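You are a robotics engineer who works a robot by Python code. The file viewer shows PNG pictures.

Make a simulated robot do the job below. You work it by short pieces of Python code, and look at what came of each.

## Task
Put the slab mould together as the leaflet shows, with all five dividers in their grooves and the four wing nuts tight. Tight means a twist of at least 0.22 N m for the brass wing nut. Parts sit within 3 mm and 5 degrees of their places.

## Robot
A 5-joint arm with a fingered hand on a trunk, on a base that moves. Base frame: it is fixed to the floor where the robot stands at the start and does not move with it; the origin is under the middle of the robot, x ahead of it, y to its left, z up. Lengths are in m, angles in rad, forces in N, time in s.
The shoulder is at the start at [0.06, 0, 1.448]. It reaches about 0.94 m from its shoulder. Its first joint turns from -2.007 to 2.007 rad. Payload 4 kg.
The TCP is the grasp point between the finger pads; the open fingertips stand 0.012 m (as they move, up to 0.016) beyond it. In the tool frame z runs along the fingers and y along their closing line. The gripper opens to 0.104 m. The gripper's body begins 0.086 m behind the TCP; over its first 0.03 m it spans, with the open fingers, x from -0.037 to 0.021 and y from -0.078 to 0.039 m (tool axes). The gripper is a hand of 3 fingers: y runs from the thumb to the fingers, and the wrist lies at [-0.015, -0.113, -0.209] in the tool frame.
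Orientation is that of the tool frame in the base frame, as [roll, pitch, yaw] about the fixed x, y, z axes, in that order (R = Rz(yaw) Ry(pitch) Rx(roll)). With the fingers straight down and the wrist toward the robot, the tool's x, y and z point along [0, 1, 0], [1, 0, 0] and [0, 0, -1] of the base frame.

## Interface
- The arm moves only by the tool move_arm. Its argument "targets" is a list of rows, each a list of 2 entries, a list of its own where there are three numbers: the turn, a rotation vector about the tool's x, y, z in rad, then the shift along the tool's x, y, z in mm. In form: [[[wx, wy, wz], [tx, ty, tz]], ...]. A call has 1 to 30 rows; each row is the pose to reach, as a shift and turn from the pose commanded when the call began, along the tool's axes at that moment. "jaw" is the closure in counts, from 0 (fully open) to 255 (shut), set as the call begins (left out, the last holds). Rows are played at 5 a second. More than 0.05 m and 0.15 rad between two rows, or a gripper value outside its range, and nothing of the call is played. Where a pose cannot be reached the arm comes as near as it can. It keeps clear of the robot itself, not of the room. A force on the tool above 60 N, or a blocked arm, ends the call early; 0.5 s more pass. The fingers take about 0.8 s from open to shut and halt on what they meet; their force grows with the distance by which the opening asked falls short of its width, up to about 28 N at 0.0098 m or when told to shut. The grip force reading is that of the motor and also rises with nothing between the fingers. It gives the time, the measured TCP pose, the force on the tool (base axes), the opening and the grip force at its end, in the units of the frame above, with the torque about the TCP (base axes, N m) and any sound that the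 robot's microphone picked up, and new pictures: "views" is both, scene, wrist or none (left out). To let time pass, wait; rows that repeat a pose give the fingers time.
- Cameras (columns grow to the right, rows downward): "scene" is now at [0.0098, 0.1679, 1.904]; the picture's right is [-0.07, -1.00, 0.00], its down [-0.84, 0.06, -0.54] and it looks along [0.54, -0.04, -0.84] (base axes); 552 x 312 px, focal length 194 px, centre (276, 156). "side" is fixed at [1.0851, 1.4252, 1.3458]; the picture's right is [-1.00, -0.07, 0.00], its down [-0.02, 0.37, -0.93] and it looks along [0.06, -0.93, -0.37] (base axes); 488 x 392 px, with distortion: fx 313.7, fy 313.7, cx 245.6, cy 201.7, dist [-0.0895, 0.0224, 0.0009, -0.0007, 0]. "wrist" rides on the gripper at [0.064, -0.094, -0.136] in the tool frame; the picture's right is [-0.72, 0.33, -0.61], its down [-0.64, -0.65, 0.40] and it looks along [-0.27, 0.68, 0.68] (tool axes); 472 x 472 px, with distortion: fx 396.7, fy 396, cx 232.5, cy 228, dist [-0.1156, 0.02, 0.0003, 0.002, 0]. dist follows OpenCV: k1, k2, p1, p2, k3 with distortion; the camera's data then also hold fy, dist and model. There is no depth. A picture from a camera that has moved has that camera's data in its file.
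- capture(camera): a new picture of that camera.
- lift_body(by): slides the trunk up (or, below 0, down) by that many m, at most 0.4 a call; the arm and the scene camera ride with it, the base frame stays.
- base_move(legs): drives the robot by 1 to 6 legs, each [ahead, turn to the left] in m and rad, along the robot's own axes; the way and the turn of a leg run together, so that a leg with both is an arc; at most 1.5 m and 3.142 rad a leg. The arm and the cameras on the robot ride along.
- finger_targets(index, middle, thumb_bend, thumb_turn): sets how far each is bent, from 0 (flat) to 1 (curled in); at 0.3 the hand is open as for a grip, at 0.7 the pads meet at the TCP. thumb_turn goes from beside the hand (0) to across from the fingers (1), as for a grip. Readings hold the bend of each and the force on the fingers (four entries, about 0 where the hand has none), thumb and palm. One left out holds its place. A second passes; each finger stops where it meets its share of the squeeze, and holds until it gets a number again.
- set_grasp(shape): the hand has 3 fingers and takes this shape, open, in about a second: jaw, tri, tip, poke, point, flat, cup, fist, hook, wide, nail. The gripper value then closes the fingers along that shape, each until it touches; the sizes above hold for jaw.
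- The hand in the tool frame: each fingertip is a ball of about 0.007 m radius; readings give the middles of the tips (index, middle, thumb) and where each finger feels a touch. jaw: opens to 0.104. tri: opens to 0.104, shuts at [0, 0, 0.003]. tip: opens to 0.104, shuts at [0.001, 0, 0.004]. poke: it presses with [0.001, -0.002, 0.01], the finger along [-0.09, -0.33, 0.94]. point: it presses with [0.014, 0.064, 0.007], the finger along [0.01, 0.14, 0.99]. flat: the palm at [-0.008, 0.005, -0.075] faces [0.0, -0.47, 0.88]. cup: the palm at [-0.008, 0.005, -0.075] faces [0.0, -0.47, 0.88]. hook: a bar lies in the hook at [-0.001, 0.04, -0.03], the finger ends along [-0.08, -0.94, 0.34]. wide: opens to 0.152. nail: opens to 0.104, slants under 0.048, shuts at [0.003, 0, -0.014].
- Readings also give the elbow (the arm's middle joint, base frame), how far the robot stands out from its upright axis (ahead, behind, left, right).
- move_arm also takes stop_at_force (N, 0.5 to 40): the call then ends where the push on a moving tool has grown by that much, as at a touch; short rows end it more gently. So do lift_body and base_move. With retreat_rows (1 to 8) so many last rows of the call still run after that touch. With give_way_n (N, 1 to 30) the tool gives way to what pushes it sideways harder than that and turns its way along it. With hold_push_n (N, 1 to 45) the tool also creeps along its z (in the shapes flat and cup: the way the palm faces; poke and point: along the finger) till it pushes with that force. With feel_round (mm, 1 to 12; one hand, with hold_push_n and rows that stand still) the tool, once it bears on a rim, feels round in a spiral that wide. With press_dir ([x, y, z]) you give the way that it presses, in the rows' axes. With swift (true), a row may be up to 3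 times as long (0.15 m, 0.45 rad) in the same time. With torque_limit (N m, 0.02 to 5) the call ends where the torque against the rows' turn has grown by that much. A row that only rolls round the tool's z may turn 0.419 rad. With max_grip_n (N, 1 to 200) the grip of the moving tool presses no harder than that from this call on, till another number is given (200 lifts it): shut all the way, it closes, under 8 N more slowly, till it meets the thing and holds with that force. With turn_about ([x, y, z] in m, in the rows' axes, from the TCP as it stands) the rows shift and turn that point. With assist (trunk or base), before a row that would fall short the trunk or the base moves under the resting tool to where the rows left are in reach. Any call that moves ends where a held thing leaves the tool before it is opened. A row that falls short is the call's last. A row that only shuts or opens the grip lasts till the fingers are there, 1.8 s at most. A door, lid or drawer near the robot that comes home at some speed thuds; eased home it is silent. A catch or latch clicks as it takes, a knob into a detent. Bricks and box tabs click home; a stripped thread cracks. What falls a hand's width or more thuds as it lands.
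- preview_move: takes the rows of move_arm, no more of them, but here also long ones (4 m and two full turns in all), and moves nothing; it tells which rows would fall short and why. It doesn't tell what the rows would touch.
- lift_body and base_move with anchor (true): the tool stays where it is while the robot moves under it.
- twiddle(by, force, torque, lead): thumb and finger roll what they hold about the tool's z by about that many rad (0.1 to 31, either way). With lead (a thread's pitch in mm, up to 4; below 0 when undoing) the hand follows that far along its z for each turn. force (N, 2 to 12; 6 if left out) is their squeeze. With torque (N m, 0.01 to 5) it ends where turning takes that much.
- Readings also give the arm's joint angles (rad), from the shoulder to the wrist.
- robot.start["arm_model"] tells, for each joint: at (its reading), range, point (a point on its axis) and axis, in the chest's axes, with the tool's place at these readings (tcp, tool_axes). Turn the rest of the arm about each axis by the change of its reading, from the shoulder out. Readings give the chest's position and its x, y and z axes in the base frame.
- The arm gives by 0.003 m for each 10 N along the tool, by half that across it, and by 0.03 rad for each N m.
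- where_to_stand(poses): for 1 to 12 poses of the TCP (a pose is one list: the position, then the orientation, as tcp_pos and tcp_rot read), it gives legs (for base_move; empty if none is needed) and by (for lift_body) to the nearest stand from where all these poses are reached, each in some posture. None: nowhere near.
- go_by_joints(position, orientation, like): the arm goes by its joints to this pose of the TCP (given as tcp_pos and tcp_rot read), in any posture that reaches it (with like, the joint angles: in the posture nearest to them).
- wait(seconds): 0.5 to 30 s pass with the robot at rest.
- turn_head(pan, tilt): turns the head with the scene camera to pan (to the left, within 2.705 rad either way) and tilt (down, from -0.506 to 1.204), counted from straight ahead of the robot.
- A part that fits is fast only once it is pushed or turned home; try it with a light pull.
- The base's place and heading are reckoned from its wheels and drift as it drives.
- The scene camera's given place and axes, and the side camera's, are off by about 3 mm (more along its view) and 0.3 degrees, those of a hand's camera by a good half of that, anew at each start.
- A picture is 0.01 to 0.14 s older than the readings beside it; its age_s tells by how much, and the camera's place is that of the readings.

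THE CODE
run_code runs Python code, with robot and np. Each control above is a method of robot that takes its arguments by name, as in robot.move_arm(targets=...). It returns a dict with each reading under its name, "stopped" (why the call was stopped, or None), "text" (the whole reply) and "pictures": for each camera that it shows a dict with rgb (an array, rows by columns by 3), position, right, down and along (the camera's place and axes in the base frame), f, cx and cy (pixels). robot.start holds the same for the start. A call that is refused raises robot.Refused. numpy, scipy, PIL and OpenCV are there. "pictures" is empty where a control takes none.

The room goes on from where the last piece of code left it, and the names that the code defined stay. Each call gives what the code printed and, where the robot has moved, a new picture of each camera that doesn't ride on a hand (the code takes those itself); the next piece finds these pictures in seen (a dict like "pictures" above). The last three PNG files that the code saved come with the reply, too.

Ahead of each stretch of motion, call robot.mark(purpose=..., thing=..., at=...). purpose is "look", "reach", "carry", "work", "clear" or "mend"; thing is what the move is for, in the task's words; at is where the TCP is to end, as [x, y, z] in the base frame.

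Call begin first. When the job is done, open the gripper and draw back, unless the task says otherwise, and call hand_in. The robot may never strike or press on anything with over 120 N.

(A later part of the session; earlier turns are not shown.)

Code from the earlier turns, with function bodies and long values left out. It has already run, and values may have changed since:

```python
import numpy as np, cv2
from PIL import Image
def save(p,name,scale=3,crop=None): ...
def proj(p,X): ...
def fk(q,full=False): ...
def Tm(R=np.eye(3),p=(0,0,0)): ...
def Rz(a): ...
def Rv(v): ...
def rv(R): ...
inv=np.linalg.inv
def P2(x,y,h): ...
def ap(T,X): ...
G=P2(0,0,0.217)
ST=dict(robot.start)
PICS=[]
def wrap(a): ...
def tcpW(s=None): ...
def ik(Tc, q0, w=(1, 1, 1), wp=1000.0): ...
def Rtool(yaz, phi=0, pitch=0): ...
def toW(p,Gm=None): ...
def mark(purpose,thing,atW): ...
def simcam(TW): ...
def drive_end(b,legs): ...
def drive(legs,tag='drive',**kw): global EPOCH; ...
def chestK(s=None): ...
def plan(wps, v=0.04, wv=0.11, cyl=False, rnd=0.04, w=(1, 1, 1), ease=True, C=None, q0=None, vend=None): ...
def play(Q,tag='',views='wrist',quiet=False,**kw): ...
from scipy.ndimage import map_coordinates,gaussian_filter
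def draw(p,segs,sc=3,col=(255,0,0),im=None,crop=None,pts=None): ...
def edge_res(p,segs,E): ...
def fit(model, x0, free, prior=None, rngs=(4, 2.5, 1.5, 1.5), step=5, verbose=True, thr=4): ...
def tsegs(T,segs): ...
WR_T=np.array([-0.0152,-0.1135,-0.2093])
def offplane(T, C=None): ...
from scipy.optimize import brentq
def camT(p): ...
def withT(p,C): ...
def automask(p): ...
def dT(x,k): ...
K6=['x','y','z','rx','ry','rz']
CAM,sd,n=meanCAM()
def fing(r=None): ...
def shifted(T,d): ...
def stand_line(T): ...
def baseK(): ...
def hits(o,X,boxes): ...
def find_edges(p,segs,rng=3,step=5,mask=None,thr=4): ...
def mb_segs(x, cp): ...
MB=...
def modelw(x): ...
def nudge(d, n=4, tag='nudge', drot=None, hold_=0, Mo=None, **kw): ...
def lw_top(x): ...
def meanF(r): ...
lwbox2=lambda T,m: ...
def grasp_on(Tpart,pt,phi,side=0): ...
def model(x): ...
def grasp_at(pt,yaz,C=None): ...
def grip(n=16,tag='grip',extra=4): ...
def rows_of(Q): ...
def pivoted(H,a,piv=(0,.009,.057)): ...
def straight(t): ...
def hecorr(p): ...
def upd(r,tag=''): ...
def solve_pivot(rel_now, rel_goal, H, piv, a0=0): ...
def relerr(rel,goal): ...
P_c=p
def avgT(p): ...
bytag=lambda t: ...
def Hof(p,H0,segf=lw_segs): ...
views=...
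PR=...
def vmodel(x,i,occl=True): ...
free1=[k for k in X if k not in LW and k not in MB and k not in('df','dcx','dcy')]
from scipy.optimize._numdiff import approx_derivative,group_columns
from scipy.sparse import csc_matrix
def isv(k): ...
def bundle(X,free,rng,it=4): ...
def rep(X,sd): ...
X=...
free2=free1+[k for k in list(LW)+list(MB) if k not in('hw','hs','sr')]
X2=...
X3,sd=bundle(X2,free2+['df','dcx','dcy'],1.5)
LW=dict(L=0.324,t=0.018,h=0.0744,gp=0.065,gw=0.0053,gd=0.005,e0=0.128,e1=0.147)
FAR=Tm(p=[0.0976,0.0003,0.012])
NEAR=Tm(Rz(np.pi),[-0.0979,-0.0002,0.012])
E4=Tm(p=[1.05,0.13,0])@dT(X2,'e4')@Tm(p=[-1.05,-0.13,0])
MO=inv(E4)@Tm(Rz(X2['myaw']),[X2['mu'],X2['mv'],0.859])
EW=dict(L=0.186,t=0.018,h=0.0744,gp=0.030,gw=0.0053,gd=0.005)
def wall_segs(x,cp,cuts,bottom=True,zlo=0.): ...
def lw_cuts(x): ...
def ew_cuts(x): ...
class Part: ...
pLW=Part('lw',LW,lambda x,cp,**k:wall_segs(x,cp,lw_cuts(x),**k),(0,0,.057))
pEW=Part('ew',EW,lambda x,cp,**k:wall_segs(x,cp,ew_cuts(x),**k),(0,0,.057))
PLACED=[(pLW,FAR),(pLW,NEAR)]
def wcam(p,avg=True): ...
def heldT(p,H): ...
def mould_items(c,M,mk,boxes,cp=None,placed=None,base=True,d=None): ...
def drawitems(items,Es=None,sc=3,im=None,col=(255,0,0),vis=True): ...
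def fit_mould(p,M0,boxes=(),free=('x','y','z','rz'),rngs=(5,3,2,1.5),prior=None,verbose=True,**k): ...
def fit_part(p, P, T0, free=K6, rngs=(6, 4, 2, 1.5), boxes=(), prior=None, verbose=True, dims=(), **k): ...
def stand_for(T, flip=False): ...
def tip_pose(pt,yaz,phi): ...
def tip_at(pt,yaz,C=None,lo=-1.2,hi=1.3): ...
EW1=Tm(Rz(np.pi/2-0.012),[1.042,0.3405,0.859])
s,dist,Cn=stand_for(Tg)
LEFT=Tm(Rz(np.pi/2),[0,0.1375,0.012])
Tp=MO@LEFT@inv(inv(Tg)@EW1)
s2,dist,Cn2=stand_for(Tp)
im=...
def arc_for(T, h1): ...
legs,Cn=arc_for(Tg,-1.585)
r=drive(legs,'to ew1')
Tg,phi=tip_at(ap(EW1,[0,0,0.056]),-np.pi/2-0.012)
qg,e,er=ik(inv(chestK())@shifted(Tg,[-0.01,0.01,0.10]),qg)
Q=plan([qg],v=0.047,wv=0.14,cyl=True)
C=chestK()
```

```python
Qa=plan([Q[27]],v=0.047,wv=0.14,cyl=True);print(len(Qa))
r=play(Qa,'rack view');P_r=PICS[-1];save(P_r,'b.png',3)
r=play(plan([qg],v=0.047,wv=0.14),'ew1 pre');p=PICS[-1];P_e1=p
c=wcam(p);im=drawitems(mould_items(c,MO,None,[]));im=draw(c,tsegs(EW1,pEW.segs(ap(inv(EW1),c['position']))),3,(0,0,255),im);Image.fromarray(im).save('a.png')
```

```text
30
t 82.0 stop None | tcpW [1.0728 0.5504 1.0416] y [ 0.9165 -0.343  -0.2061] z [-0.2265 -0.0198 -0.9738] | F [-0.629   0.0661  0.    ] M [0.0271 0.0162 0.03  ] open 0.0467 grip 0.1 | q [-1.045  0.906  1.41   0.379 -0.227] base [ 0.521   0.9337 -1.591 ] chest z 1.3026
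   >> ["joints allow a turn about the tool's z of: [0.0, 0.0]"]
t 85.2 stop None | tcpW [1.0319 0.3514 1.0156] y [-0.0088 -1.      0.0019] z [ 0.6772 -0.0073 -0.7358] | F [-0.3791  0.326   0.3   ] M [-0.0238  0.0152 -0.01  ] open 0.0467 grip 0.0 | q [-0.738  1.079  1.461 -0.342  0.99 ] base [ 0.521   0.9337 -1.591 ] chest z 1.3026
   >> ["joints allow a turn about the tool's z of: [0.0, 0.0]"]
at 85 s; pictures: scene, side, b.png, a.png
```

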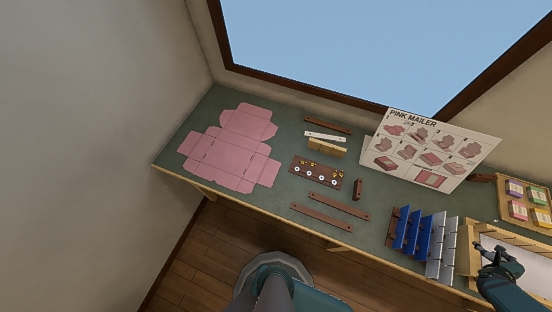

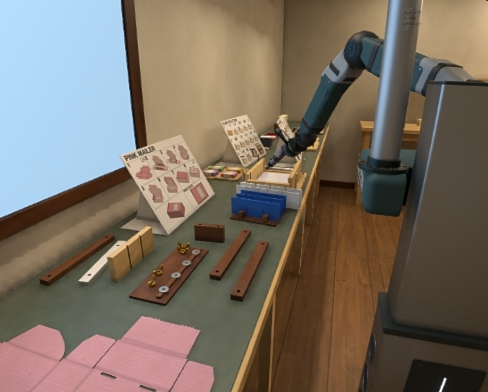

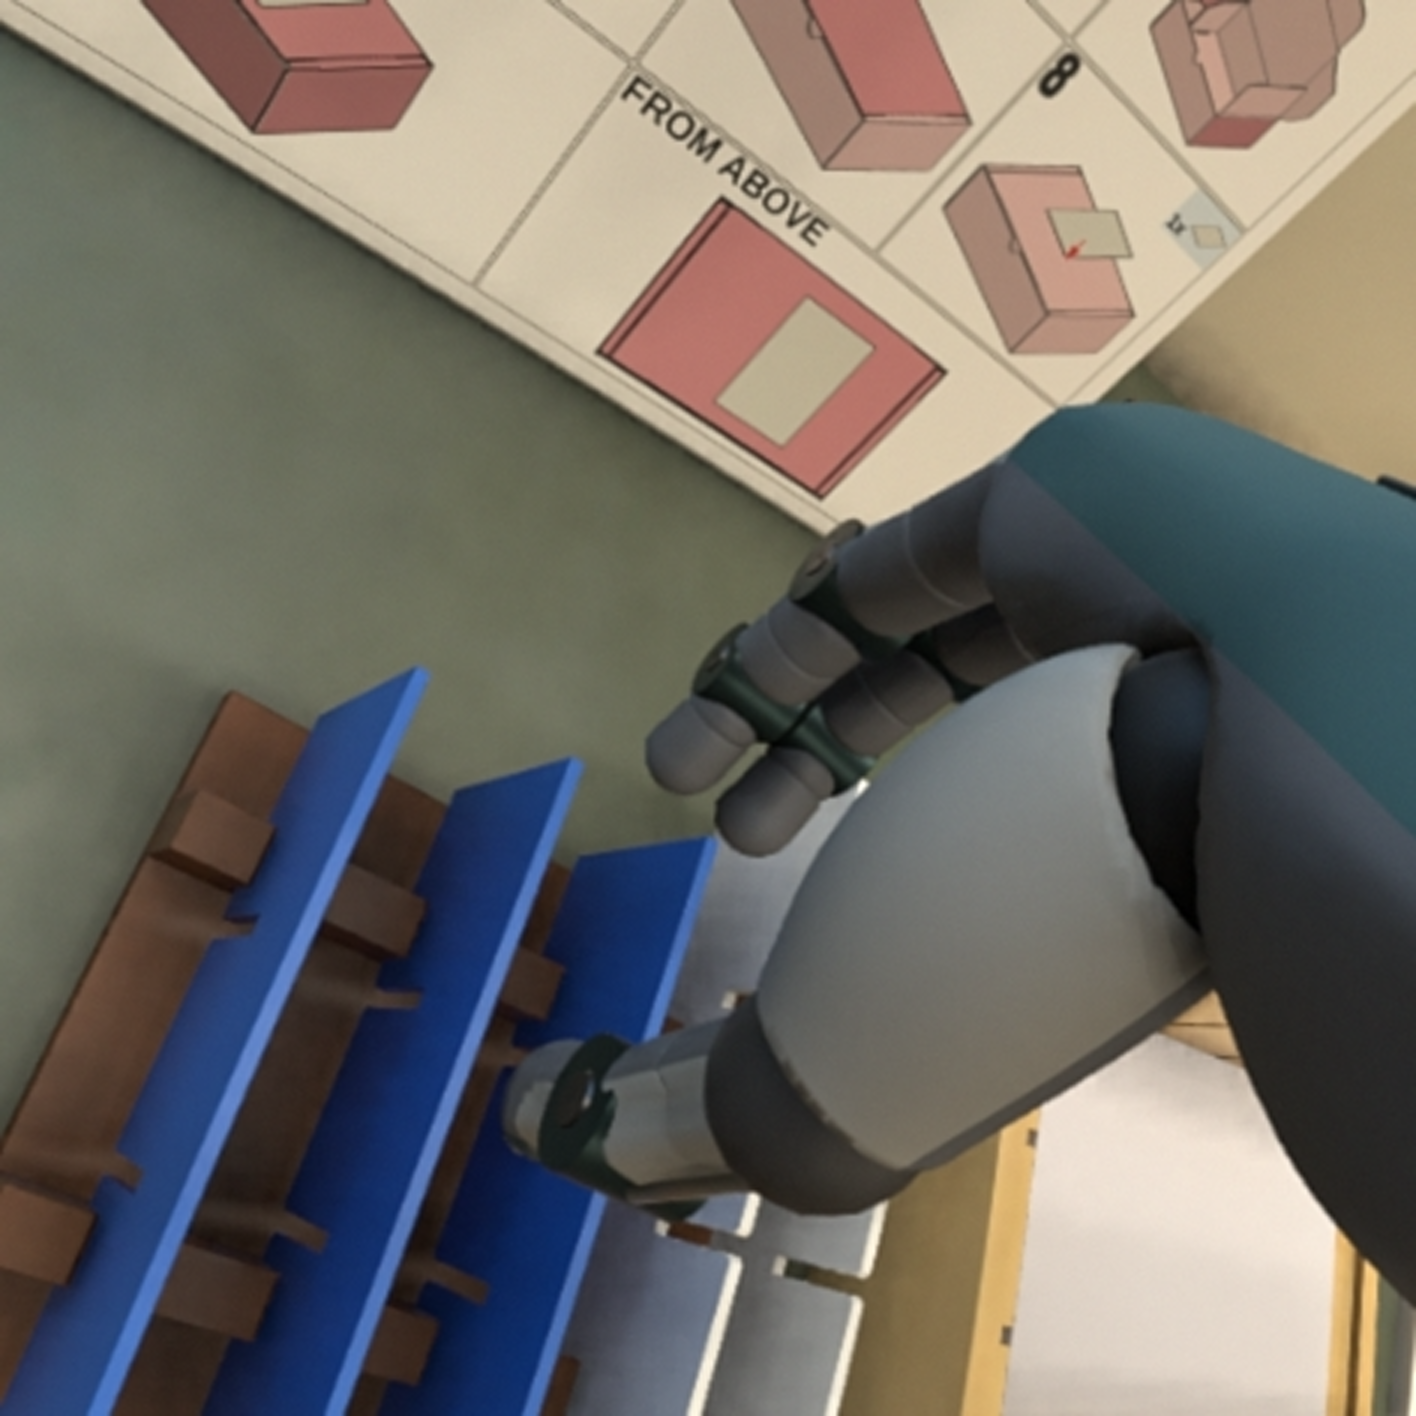

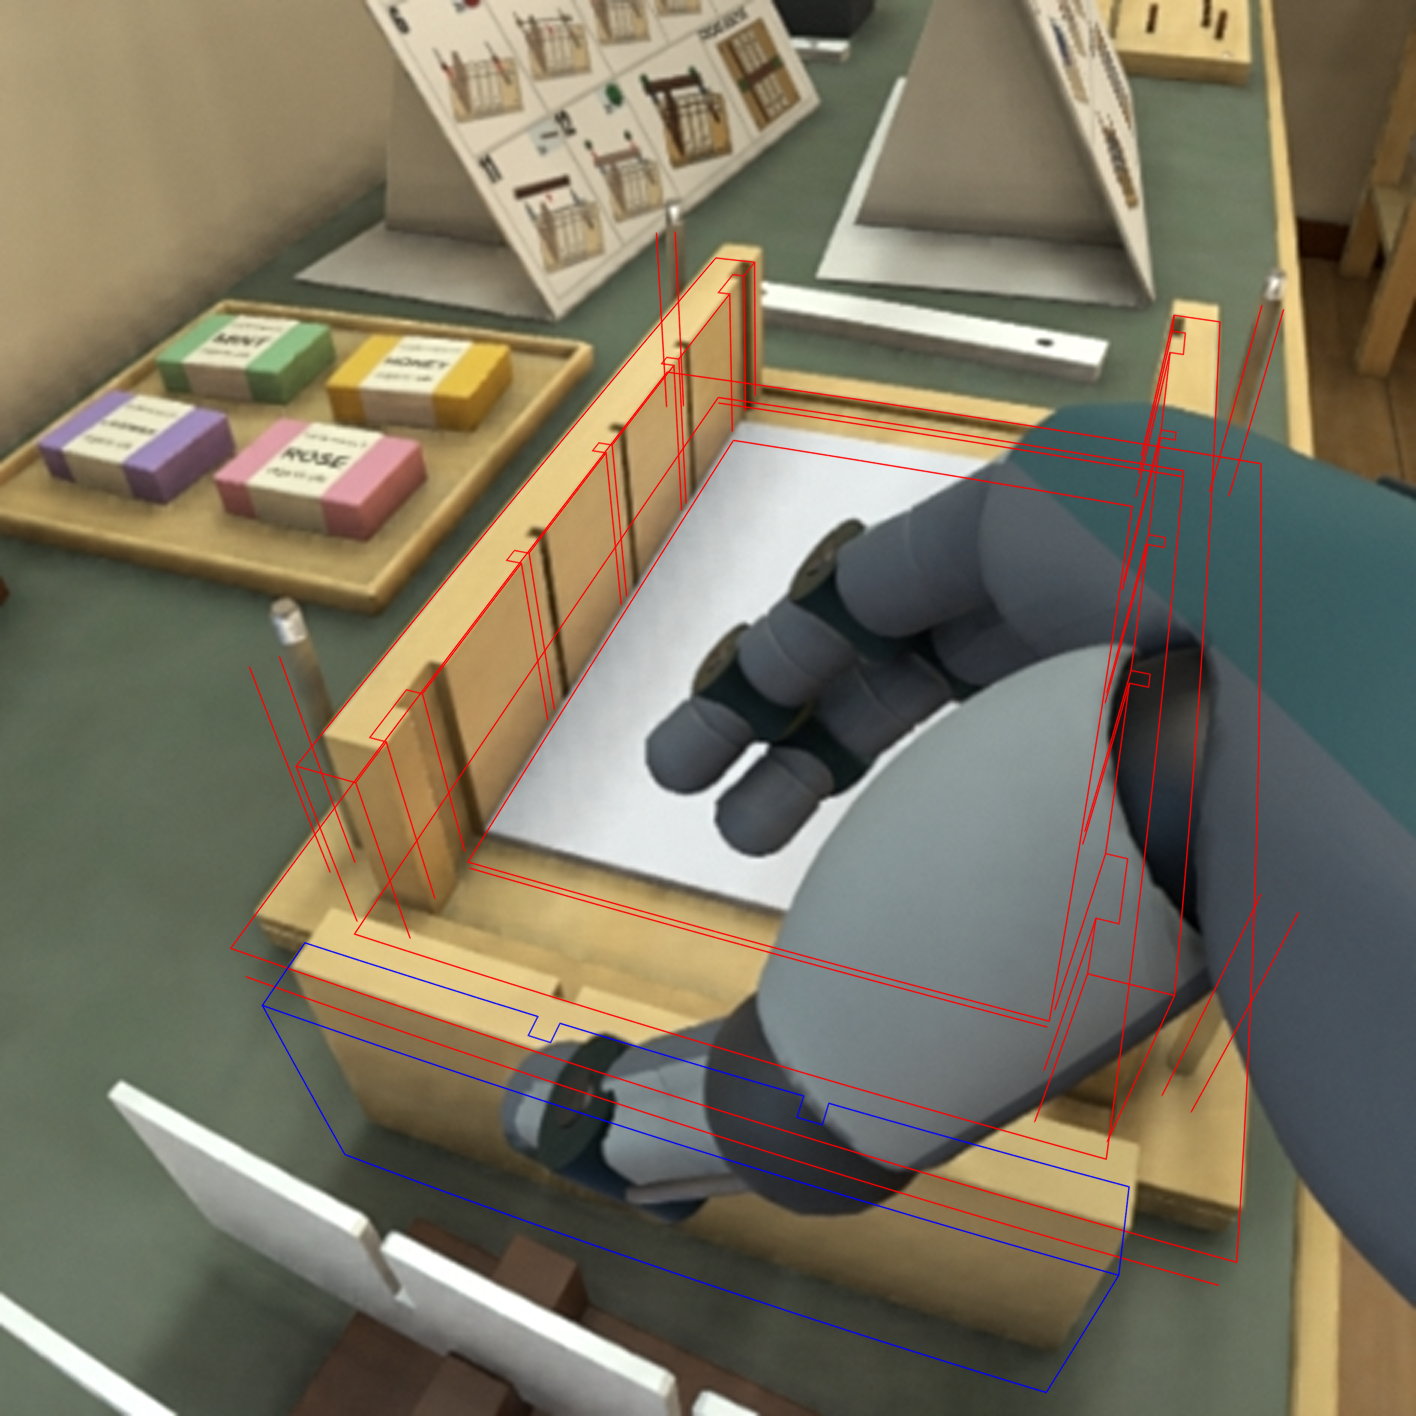

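```python
def coarse(items,rx=0.025,ry=0.025,st=0.0015,yaws=(0,),cen=None):
    c=items[0][0];im=gaussian_filter(c['rgb'].astype(np.float32),(1.2,1.2,0));gy,gx=np.gradient(im,axis=(0,1));Xs=[];Ds=[]
    for _,S,m in items:
        mk,bx=m if isinstance(m,tuple) else (m,[])
        for s in S:
            A,B=np.array(s[0]),np.array(s[1]);L=np.linalg.norm(B-A)
            if L<0.006 or A[2]>5: continue
            X=A+((np.arange(int(L/0.005))+.5)/int(L/0.005))[:,None]*(B-A)
            if bx: X=X[~hits(c['position'],X,bx)]
            Xs.append(X);Ds.append(np.tile((B-A)/L,(len(X),1)))
    X=np.vstack(Xs);D=np.vstack(Ds);dd=X-c['position'];ok=dd@c['along']>0.7*np.linalg.norm(dd,axis=1);X,D=X[ok],D[ok]
    t=proj(c,X+D*1e-3)-proj(c,X);t/=np.linalg.norm(t,axis=1)[:,None];N=np.stack([-t[:,1],t[:,0]],1);best=(-1,);H,W_=im.shape[:2]
    cen=X.mean(0) if cen is None else cen;mk=items[0][2][0] if isinstance(items[0][2],tuple) else items[0][2]
    for yw in yaws:
        Xr=(X-cen)@Rz(yw).T+cen
        for dx in np.arange(-rx,rx+1e-6,st):
            for dy in np.arange(-ry,ry+1e-6,st):
                uv=np.round(proj(c,Xr+[dx,dy,0])).astype(int);k=(uv[:,0]>=0)&(uv[:,0]<W_)&(uv[:,1]>=0)&(uv[:,1]<H);u,v=uv[k].T;n=N[k]
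                if mk is not None: kk=~mk[v,u];u,v,n=u[kk],v[kk],n[kk]
                gn=np.linalg.norm(gx[v,u]*n[:,:1]+gy[v,u]*n[:,1:],axis=1);gt=np.linalg.norm(-gx[v,u]*n[:,1:]+gy[v,u]*n[:,:1],axis=1)
                sc=np.minimum(np.maximum(gn-2*gt,0),12).sum()
                if sc>best[0]: best=(sc,dx,dy,yw)
    return Tm(p=cen+[best[1],best[2],0])@Tm(Rz(best[3]))@Tm(p=-cen),best
def reloc(p,boxes=(),rx=0.025,out='a.png',yaws=(0,),**k):
    # ties the bench frame to the mould
    global G
    c=wcam(p);D,b=coarse(mould_items(c,MO,automask(p),list(boxes),**k),rx,rx,yaws=yaws)
    M1,it,Es=fit_mould(p,D@MO,boxes,rngs=(4,2.5,1.5),**k);d=inv(MO)@M1;print('drift',d[:3,3],rv(d[:3,:3])[2])
    if out: Image.fromarray(drawitems(it,Es)).save(out)
    dG=MO@inv(M1);dG[2,3]=0;G=dG@G
    for q_ in PICS:
        if q_['epoch']==p['epoch']: q_['G']=G.copy()
    return d
d=reloc(p,[pEW.box(shifted(EW1,[-0.004,-0.012,0]),0.004)])
T1,it,Es,x,sc=fit_part(p,pEW,EW1,free=('x','y','z','rz'),dims=('L','gp'),prior={'z':(0,0.001)});EW1=T1;print(EW1[:3,3],rv(EW1[:3,:3]))
Image.fromarray(drawitems(it,Es)).save('b.png')
```

```text
n [211, 237, 29] median |res| 0.32 px x=-0.0006(0.0001) y=0.0018(0.0001) z=0.0012(0.0001) rz=0.0018(0.0004)
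drift [ 0.0002 -0.0127  0.0012] 0.00178587622086129
n [131] median |res| 0.09 px x=0.0015(0.0002) y=0.0002(0.0001) z=-0.0017(0.0005) rz=-0.0098(0.0006) L=0.1879(0.0004) gp=0.0303(0.0003)
[1.0418 0.342  0.8573] [0.    0.    1.549]
at 85 s; pictures: a.png, b.png
```

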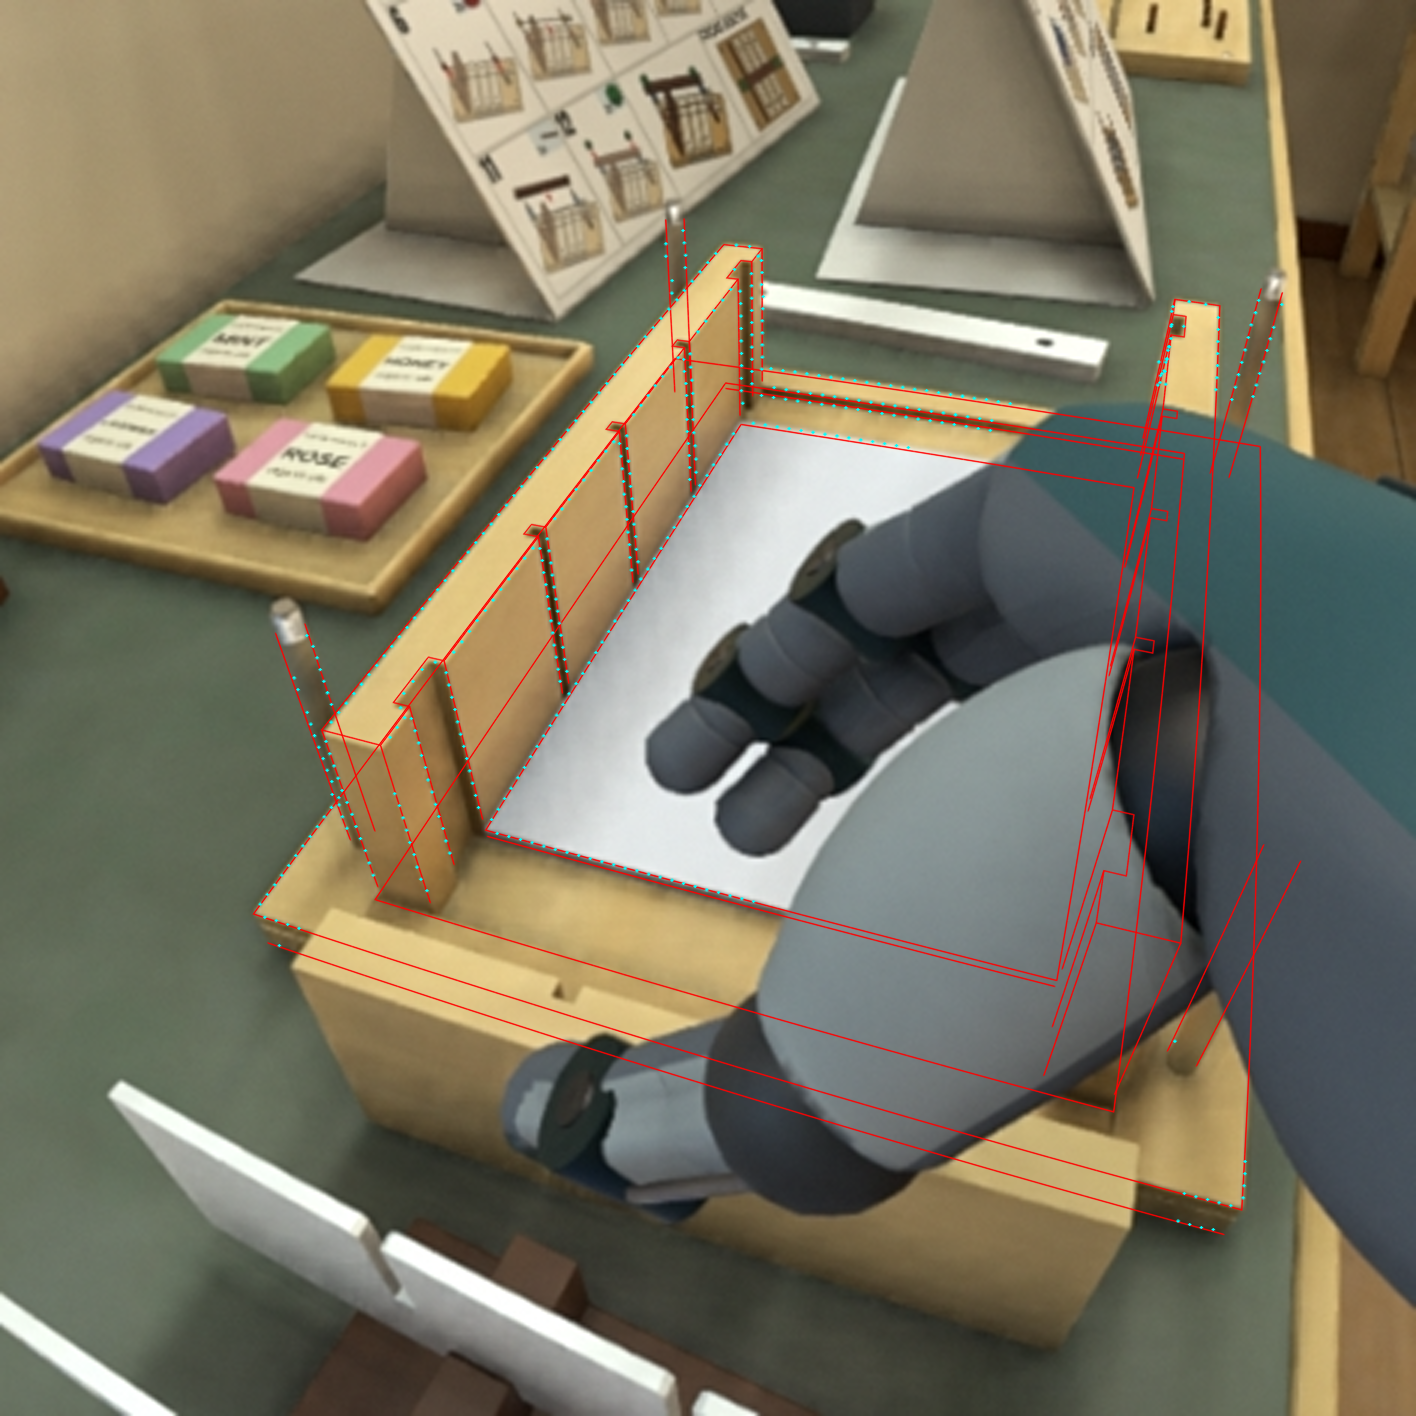

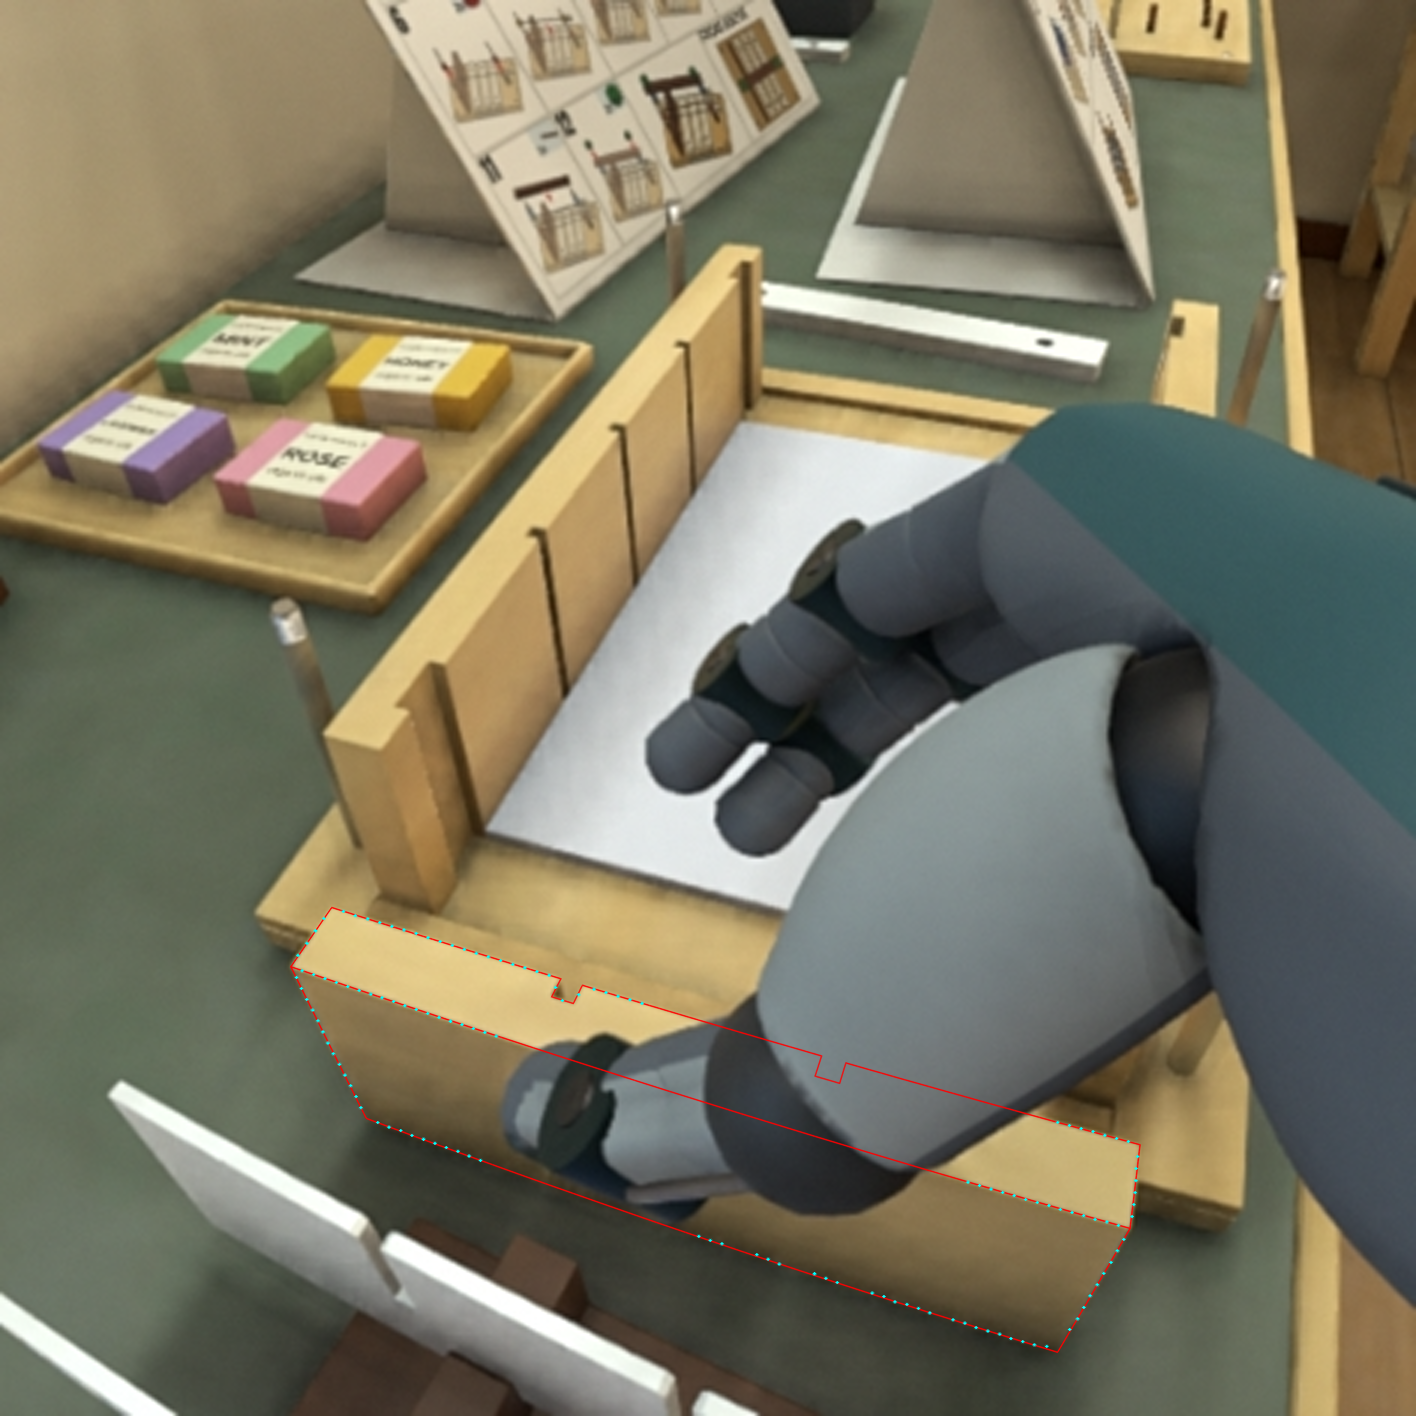

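```python
c=wcam(p);mk=automask(p);cp=ap(inv(MO),c['position']);E1=inv(MO)@EW1
def model(x):
    M=MO@dT(x,'m');d=dict(x,hw=x['hb']);lw=Part('lw',{k:x['l'+k] for k in LW},pLW.segf,pLW.piv)
    pl=[(lw,Tm(Rz(x['fa']),[x['fx'],x['fy'],x['hf']])),(lw,Tm(Rz(np.pi+x['na']),[x['nx'],x['ny'],x['hf']]))]
    Te=M@Tm(Rz(x['ea']),[x['ex'],x['ey'],0]);de=dict(EW,L=x['eL'],h=x['eh'],gp=x['egp'])
    return mould_items(c,M,mk,[pEW.box(Te,0.001)],cp,pl,d=d)+[(c,tsegs(Te,pEW.segs(ap(inv(E1),cp),de)),mk)]
x0=dict(MB,**{'l'+k:v for k,v in LW.items()},**{'m'+k:0 for k in K6},fa=0,na=0,fx=0.0976,fy=0.0003,nx=-0.0979,ny=-0.0002,ex=E1[0,3],ey=E1[1,3],ea=rv(E1[:3,:3])[2],eL=0.186,eh=0.0744,egp=0.03);x0['mz']=0.0012
pr={'m'+k:(0,0.002) for k in K6};pr.update({k:(MB[k],0.0005) for k in('bx','by','hb','hf','rx_','ry_','wx','wy','sx','sy')});pr.update({'l'+k:(LW[k],0.0004) for k in('L','h','gp','e0','e1')});pr.update(fa=(0,0.002),na=(0,0.002),fx=(0.0976,0.0005),nx=(-0.0979,0.0005),fy=(0,0.001),ny=(0,0.001))
x,Es=fit(model,x0,list(pr)+['ex','ey','ea','eL','eh','egp'],pr,rngs=(3,2,1.5),step=4,thr=3)
Image.fromarray(drawitems(model(x),Es)).save('a.png')
```

```text
n [221, 240, 27, 139] median |res| 0.11 px mx=-0.0000(0.0001) my=-0.0004(0.0004) mz=0.0016(0.0004) mrx=-0.0035(0.0010) mry=-0.0013(0.0012) mrz=0.0008(0.0007) bx=0.1411(0.0002) by=0.1811(0.0002) hb=0.0152(0.0003) hf=0.0115(0.0004) rx_=0.1080(0.0005) ry_=0.1638(0.0002) wx=0.0885(0.0002) wy=0.1289(0.0002) sx=0.1232(0.0002) sy=0.1445(0.0003) lL=0.3239(0.0003) lh=0.0742(0.0003) lgp=0.0651(0.0002) le0=0.1283(0.0002) le1=0.1472(0.0002) fa=-0.0002(0.0009) na=0.0001(0.0018) fx=0.0974(0.0002) nx=-0.0978(0.0003) fy=0.0011(0.0004) ny=0.0005(0.0008) ex=-0.0118(0.0002) ey=0.2127(0.0003) ea=1.5700(0.0007) eL=0.1862(0.0003) eh=0.0738(0.0003) egp=0.0301(0.0003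)
at 85 s; pictures: a.png
```

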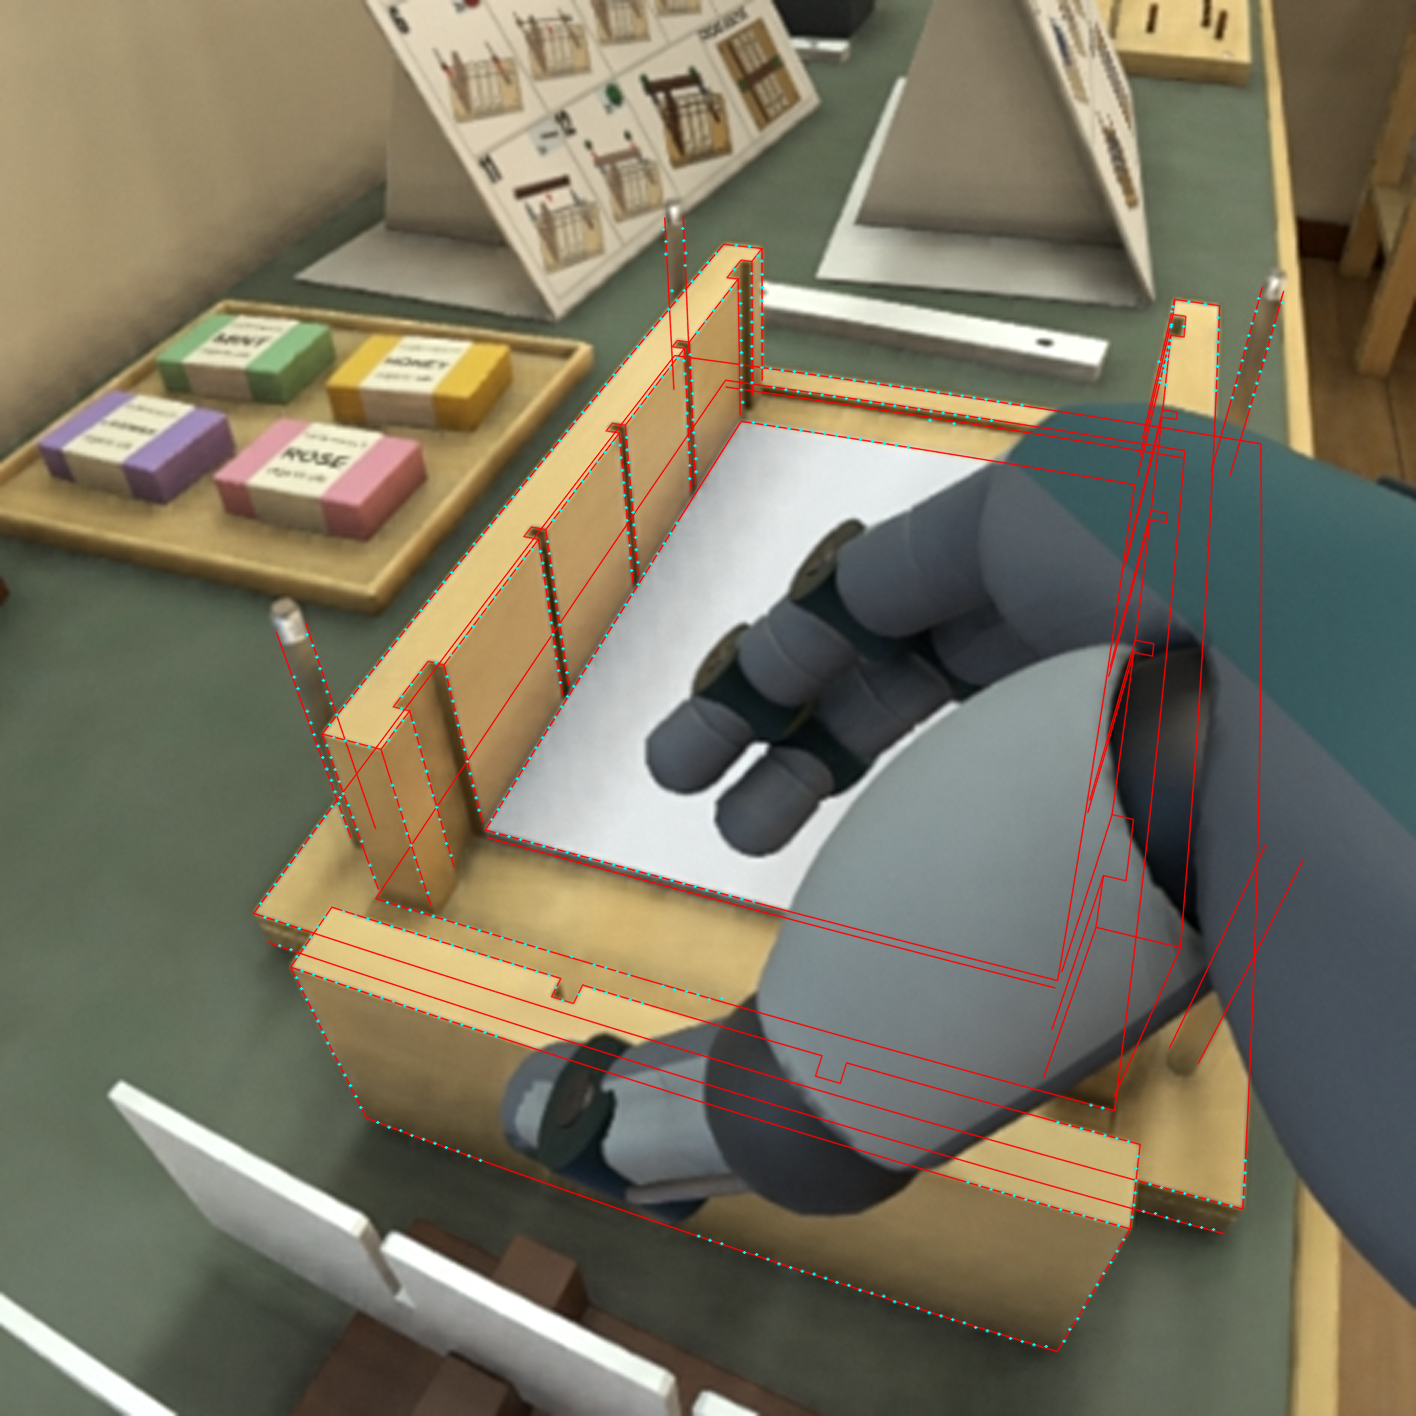

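```python
MB.update(hf=0.0117,wx=0.0885,wy=0.1287,sx=0.1231,sy=0.1447);LW.update(h=0.0742,e0=0.1282,e1=0.1471);EW.update(L=0.186,h=0.074,gp=0.0301)
FAR=Tm(p=[0.0975,0.0009,0.0117]);NEAR=Tm(Rz(np.pi),[-0.0978,0.0003,0.0117]);PLACED=[(pLW,FAR),(pLW,NEAR)]
EW1=MO@dT(x,'m')@Tm(Rz(x['ea']),[x['ex'],x['ey'],0]);EW1=Tm(Rz(rv(EW1[:3,:3])[2]),EW1[:3,3]);print(EW1[:3,3])
Tg,phi=tip_at(ap(EW1,[0,0,0.056]),rv(EW1[:3,:3])[2]-np.pi);print(phi)
r=play(plan([shifted(Tg,[0,0,0.04]),Tg],v=0.03),'ew1 down');p=PICS[-1]
T1,it,Es,x,sc=fit_part(p,pEW,EW1);H=inv(heldT(p,np.eye(4)))@T1;print(sc,ap(H,pEW.piv))
Image.fromarray(drawitems(it,Es)).save('a.png')
```

```text
[1.0414 0.3428 0.8599]
0.7399743345442629
t 86.8 stop None | tcpW [1.0393 0.3411 0.9207] y [-0.0206 -0.9998  0.0041] z [ 0.6756 -0.0169 -0.7371] | F [-0.4121  0.0123  0.2   ] M [ 0.0336 -0.0131  0.04  ] open 0.0467 grip 0.0 | q [-0.726  1.367  1.178 -0.347  0.986] base [ 0.5225  0.9473 -1.5928] chest z 1.3026
   >> ["joints allow a turn about the tool's z of: [0.0, 0.0]"]
n [166] median |res| 0.09 px x=-0.0002(0.0001) y=0.0013(0.0001) z=0.0010(0.0001) rx=-0.0009(0.0023) ry=0.0020(0.0010) rz=-0.0019(0.0013)
143 [-0.0008 -0.0018  0.0031]
at 87 s; pictures: scene, side, a.png
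```

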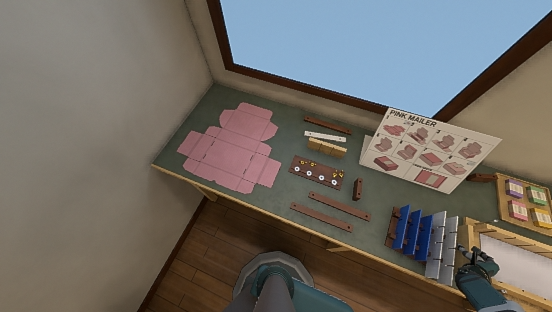

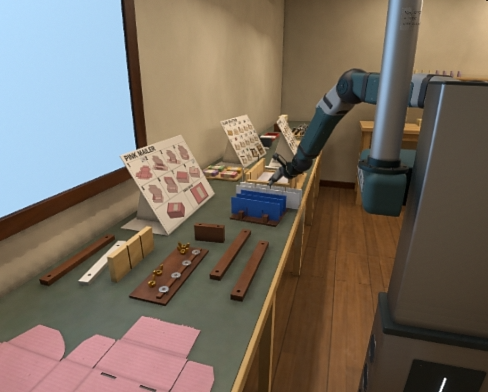

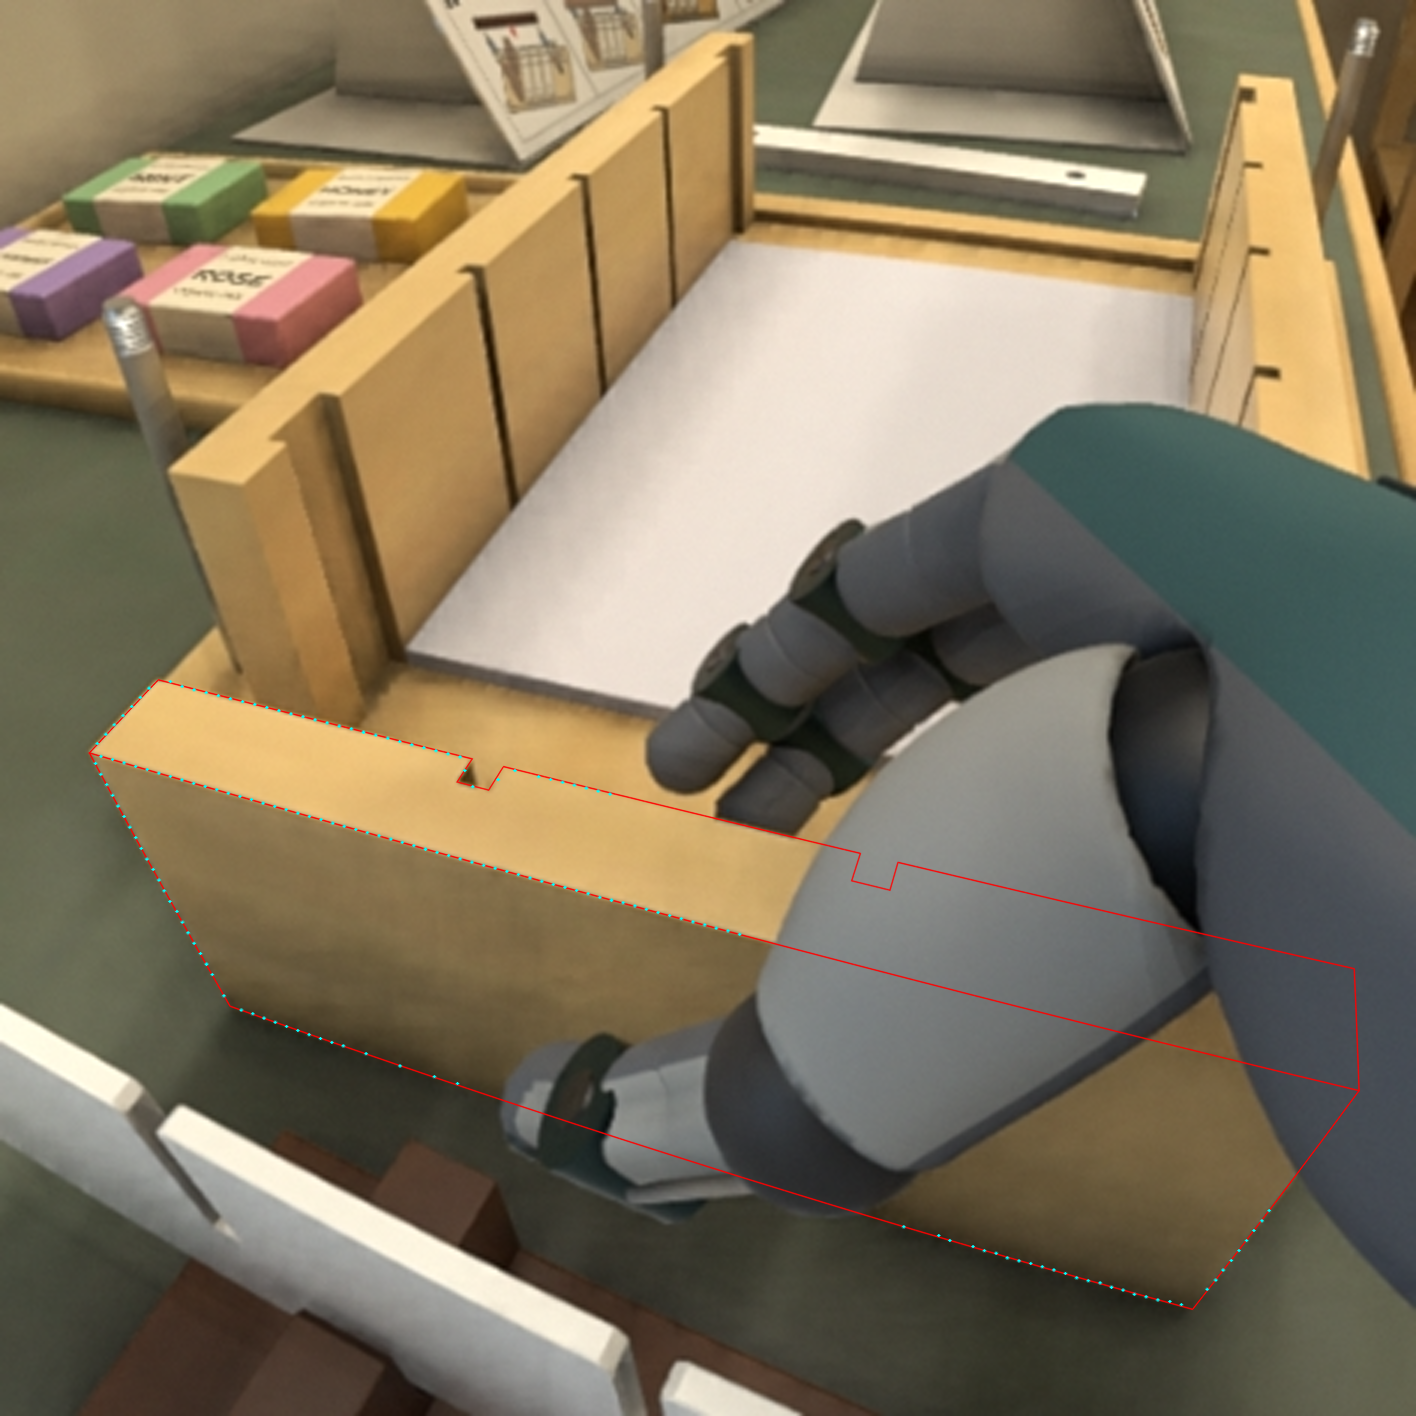

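```python
r=grip(16,'ew1 grip')
def fit_held(p,P,H,rngs=(6,4,2,1.5),tries=((0,0),),boxes=(),**k):
    T0=heldT(p,np.eye(4));best=None;Tp=Tm(p=P.piv)
    for a,y in tries:
        res=fit_part(p,P,T0@H@Tp@Tm(Rv([a,0,y]))@inv(Tp),rngs=rngs,verbose=False,boxes=boxes,**k)
        if best is None or res[4]>best[4]: best=res
    H2=inv(T0)@best[0];print('held: score',best[4],'of',len(best[2][0]),'turn in hand',rv(H[:3,:3].T@H2[:3,:3]),'grip point',ap(H2,P.piv));return H2,best[1],best[2]
TR=((0,0),(0.05,0),(-0.05,0),(0,0.05),(0,-0.05))
if ST['finger forces'][4]>8:
    mark('carry','end wall (first)',ap(MO,[0,0.138,0.07]))
    r=play(plan([shifted(tcpW(),[0,0,0.05]),shifted(tcpW(),[0.008,0,0.115])],v=0.035),'ew1 lift');fing();p=PICS[-1]
    H_E,it,Es=fit_held(p,pEW,H,tries=TR);Image.fromarray(drawitems(it,Es)).save('a.png')
    LEFT=Tm(Rz(np.pi/2-0.003),[-0.0002,0.1383,0.0117]);Tp=MO@LEFT@inv(H_E);print(stand_for(Tp)[:2])
```

```text
>> ['mean force: [-0.19, -0.14, 0.04]', 'touch: [[0.0063, 0.0074, 0.0033], [-0.0111, 0.008, 0.0043], [0.0001, -0.0102, 0.0024]]', "joints allow a turn about the tool's z of: [0.0, 0.0]"]
bend [0.65, 0.65, 0.64, 1.0] ff [2.9, 2.4, 0.0, 0.1, 5.3, 0.0] tips [[0.006, 0.0132, 0.0045], [-0.0103, 0.013, 0.0045], [0.0002, -0.0153, 0.003]] touch [[0.0063, 0.0074, 0.0033], [-0.0111, 0.008, 0.0043], [0.0001, -0.0102, 0.0024]]
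bend [0.66, 0.65, 0.65, 1.0] ff [8.7, 6.2, 0.0, 0.1, 14.7, 0.1] tips [[0.006, 0.0132, 0.0045], [-0.0101, 0.0124, 0.0039], [0.0, -0.0135, 0.0028]] touch [[0.0061, 0.0097, 0.0035], [-0.0101, 0.0088, 0.0036], [-0.0004, -0.009, 0.0034]]
t 89.1 stop None | tcpW [1.0383 0.3404 0.9192] y [-0.0219 -0.9998  0.0034] z [ 0.6748 -0.0173 -0.7378] | F [-0.3481 -0.2808 -0.3   ] M [0.0034 0.0314 0.01  ] open 0.0129 grip 15.4 | q [-0.724  1.367  1.178 -0.346  0.986] base [ 0.5225  0.9473 -1.5928] chest z 1.3026
t 91.3 stop None | tcpW [1.0486 0.3411 1.0331] y [-0.0152 -0.9999  0.0004] z [ 0.6779 -0.0106 -0.7351] | F [ 0.4458  0.3022 -1.7   ] M [0.011  0.0433 0.    ] open 0.0128 grip 15.1 | q [-0.735  1.098  1.346 -0.244  0.991] base [ 0.5225  0.9473 -1.5928] chest z 1.3026
   >> ['touch: [[0.0067, 0.0086, 0.0024], [-0.011, 0.0082, 0.0036], [0.0001, -0.0088, 0.0033]]', "joints allow a turn about the tool's z of: [0.0, 0.0]"]
bend [0.66, 0.65, 0.65, 1.0] ff [8.9, 5.7, 0.1, 0.1, 14.5, 0.0] tips [[0.006, 0.0132, 0.0045], [-0.0117, 0.013, 0.0043], [0.0, -0.0135, 0.0028]] touch [[0.0067, 0.0086, 0.0024], [-0.011, 0.0082, 0.0036], [0.0001, -0.0088, 0.0033]]
held: score 135 of 183 turn in hand [-0.0278 -0.0306  0.0026] grip point [-0.     -0.001   0.0028]
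(np.float64(0.018462189043204878), np.float64(0.6175100143256249))
at 91 s; pictures: scene, side, a.png
```

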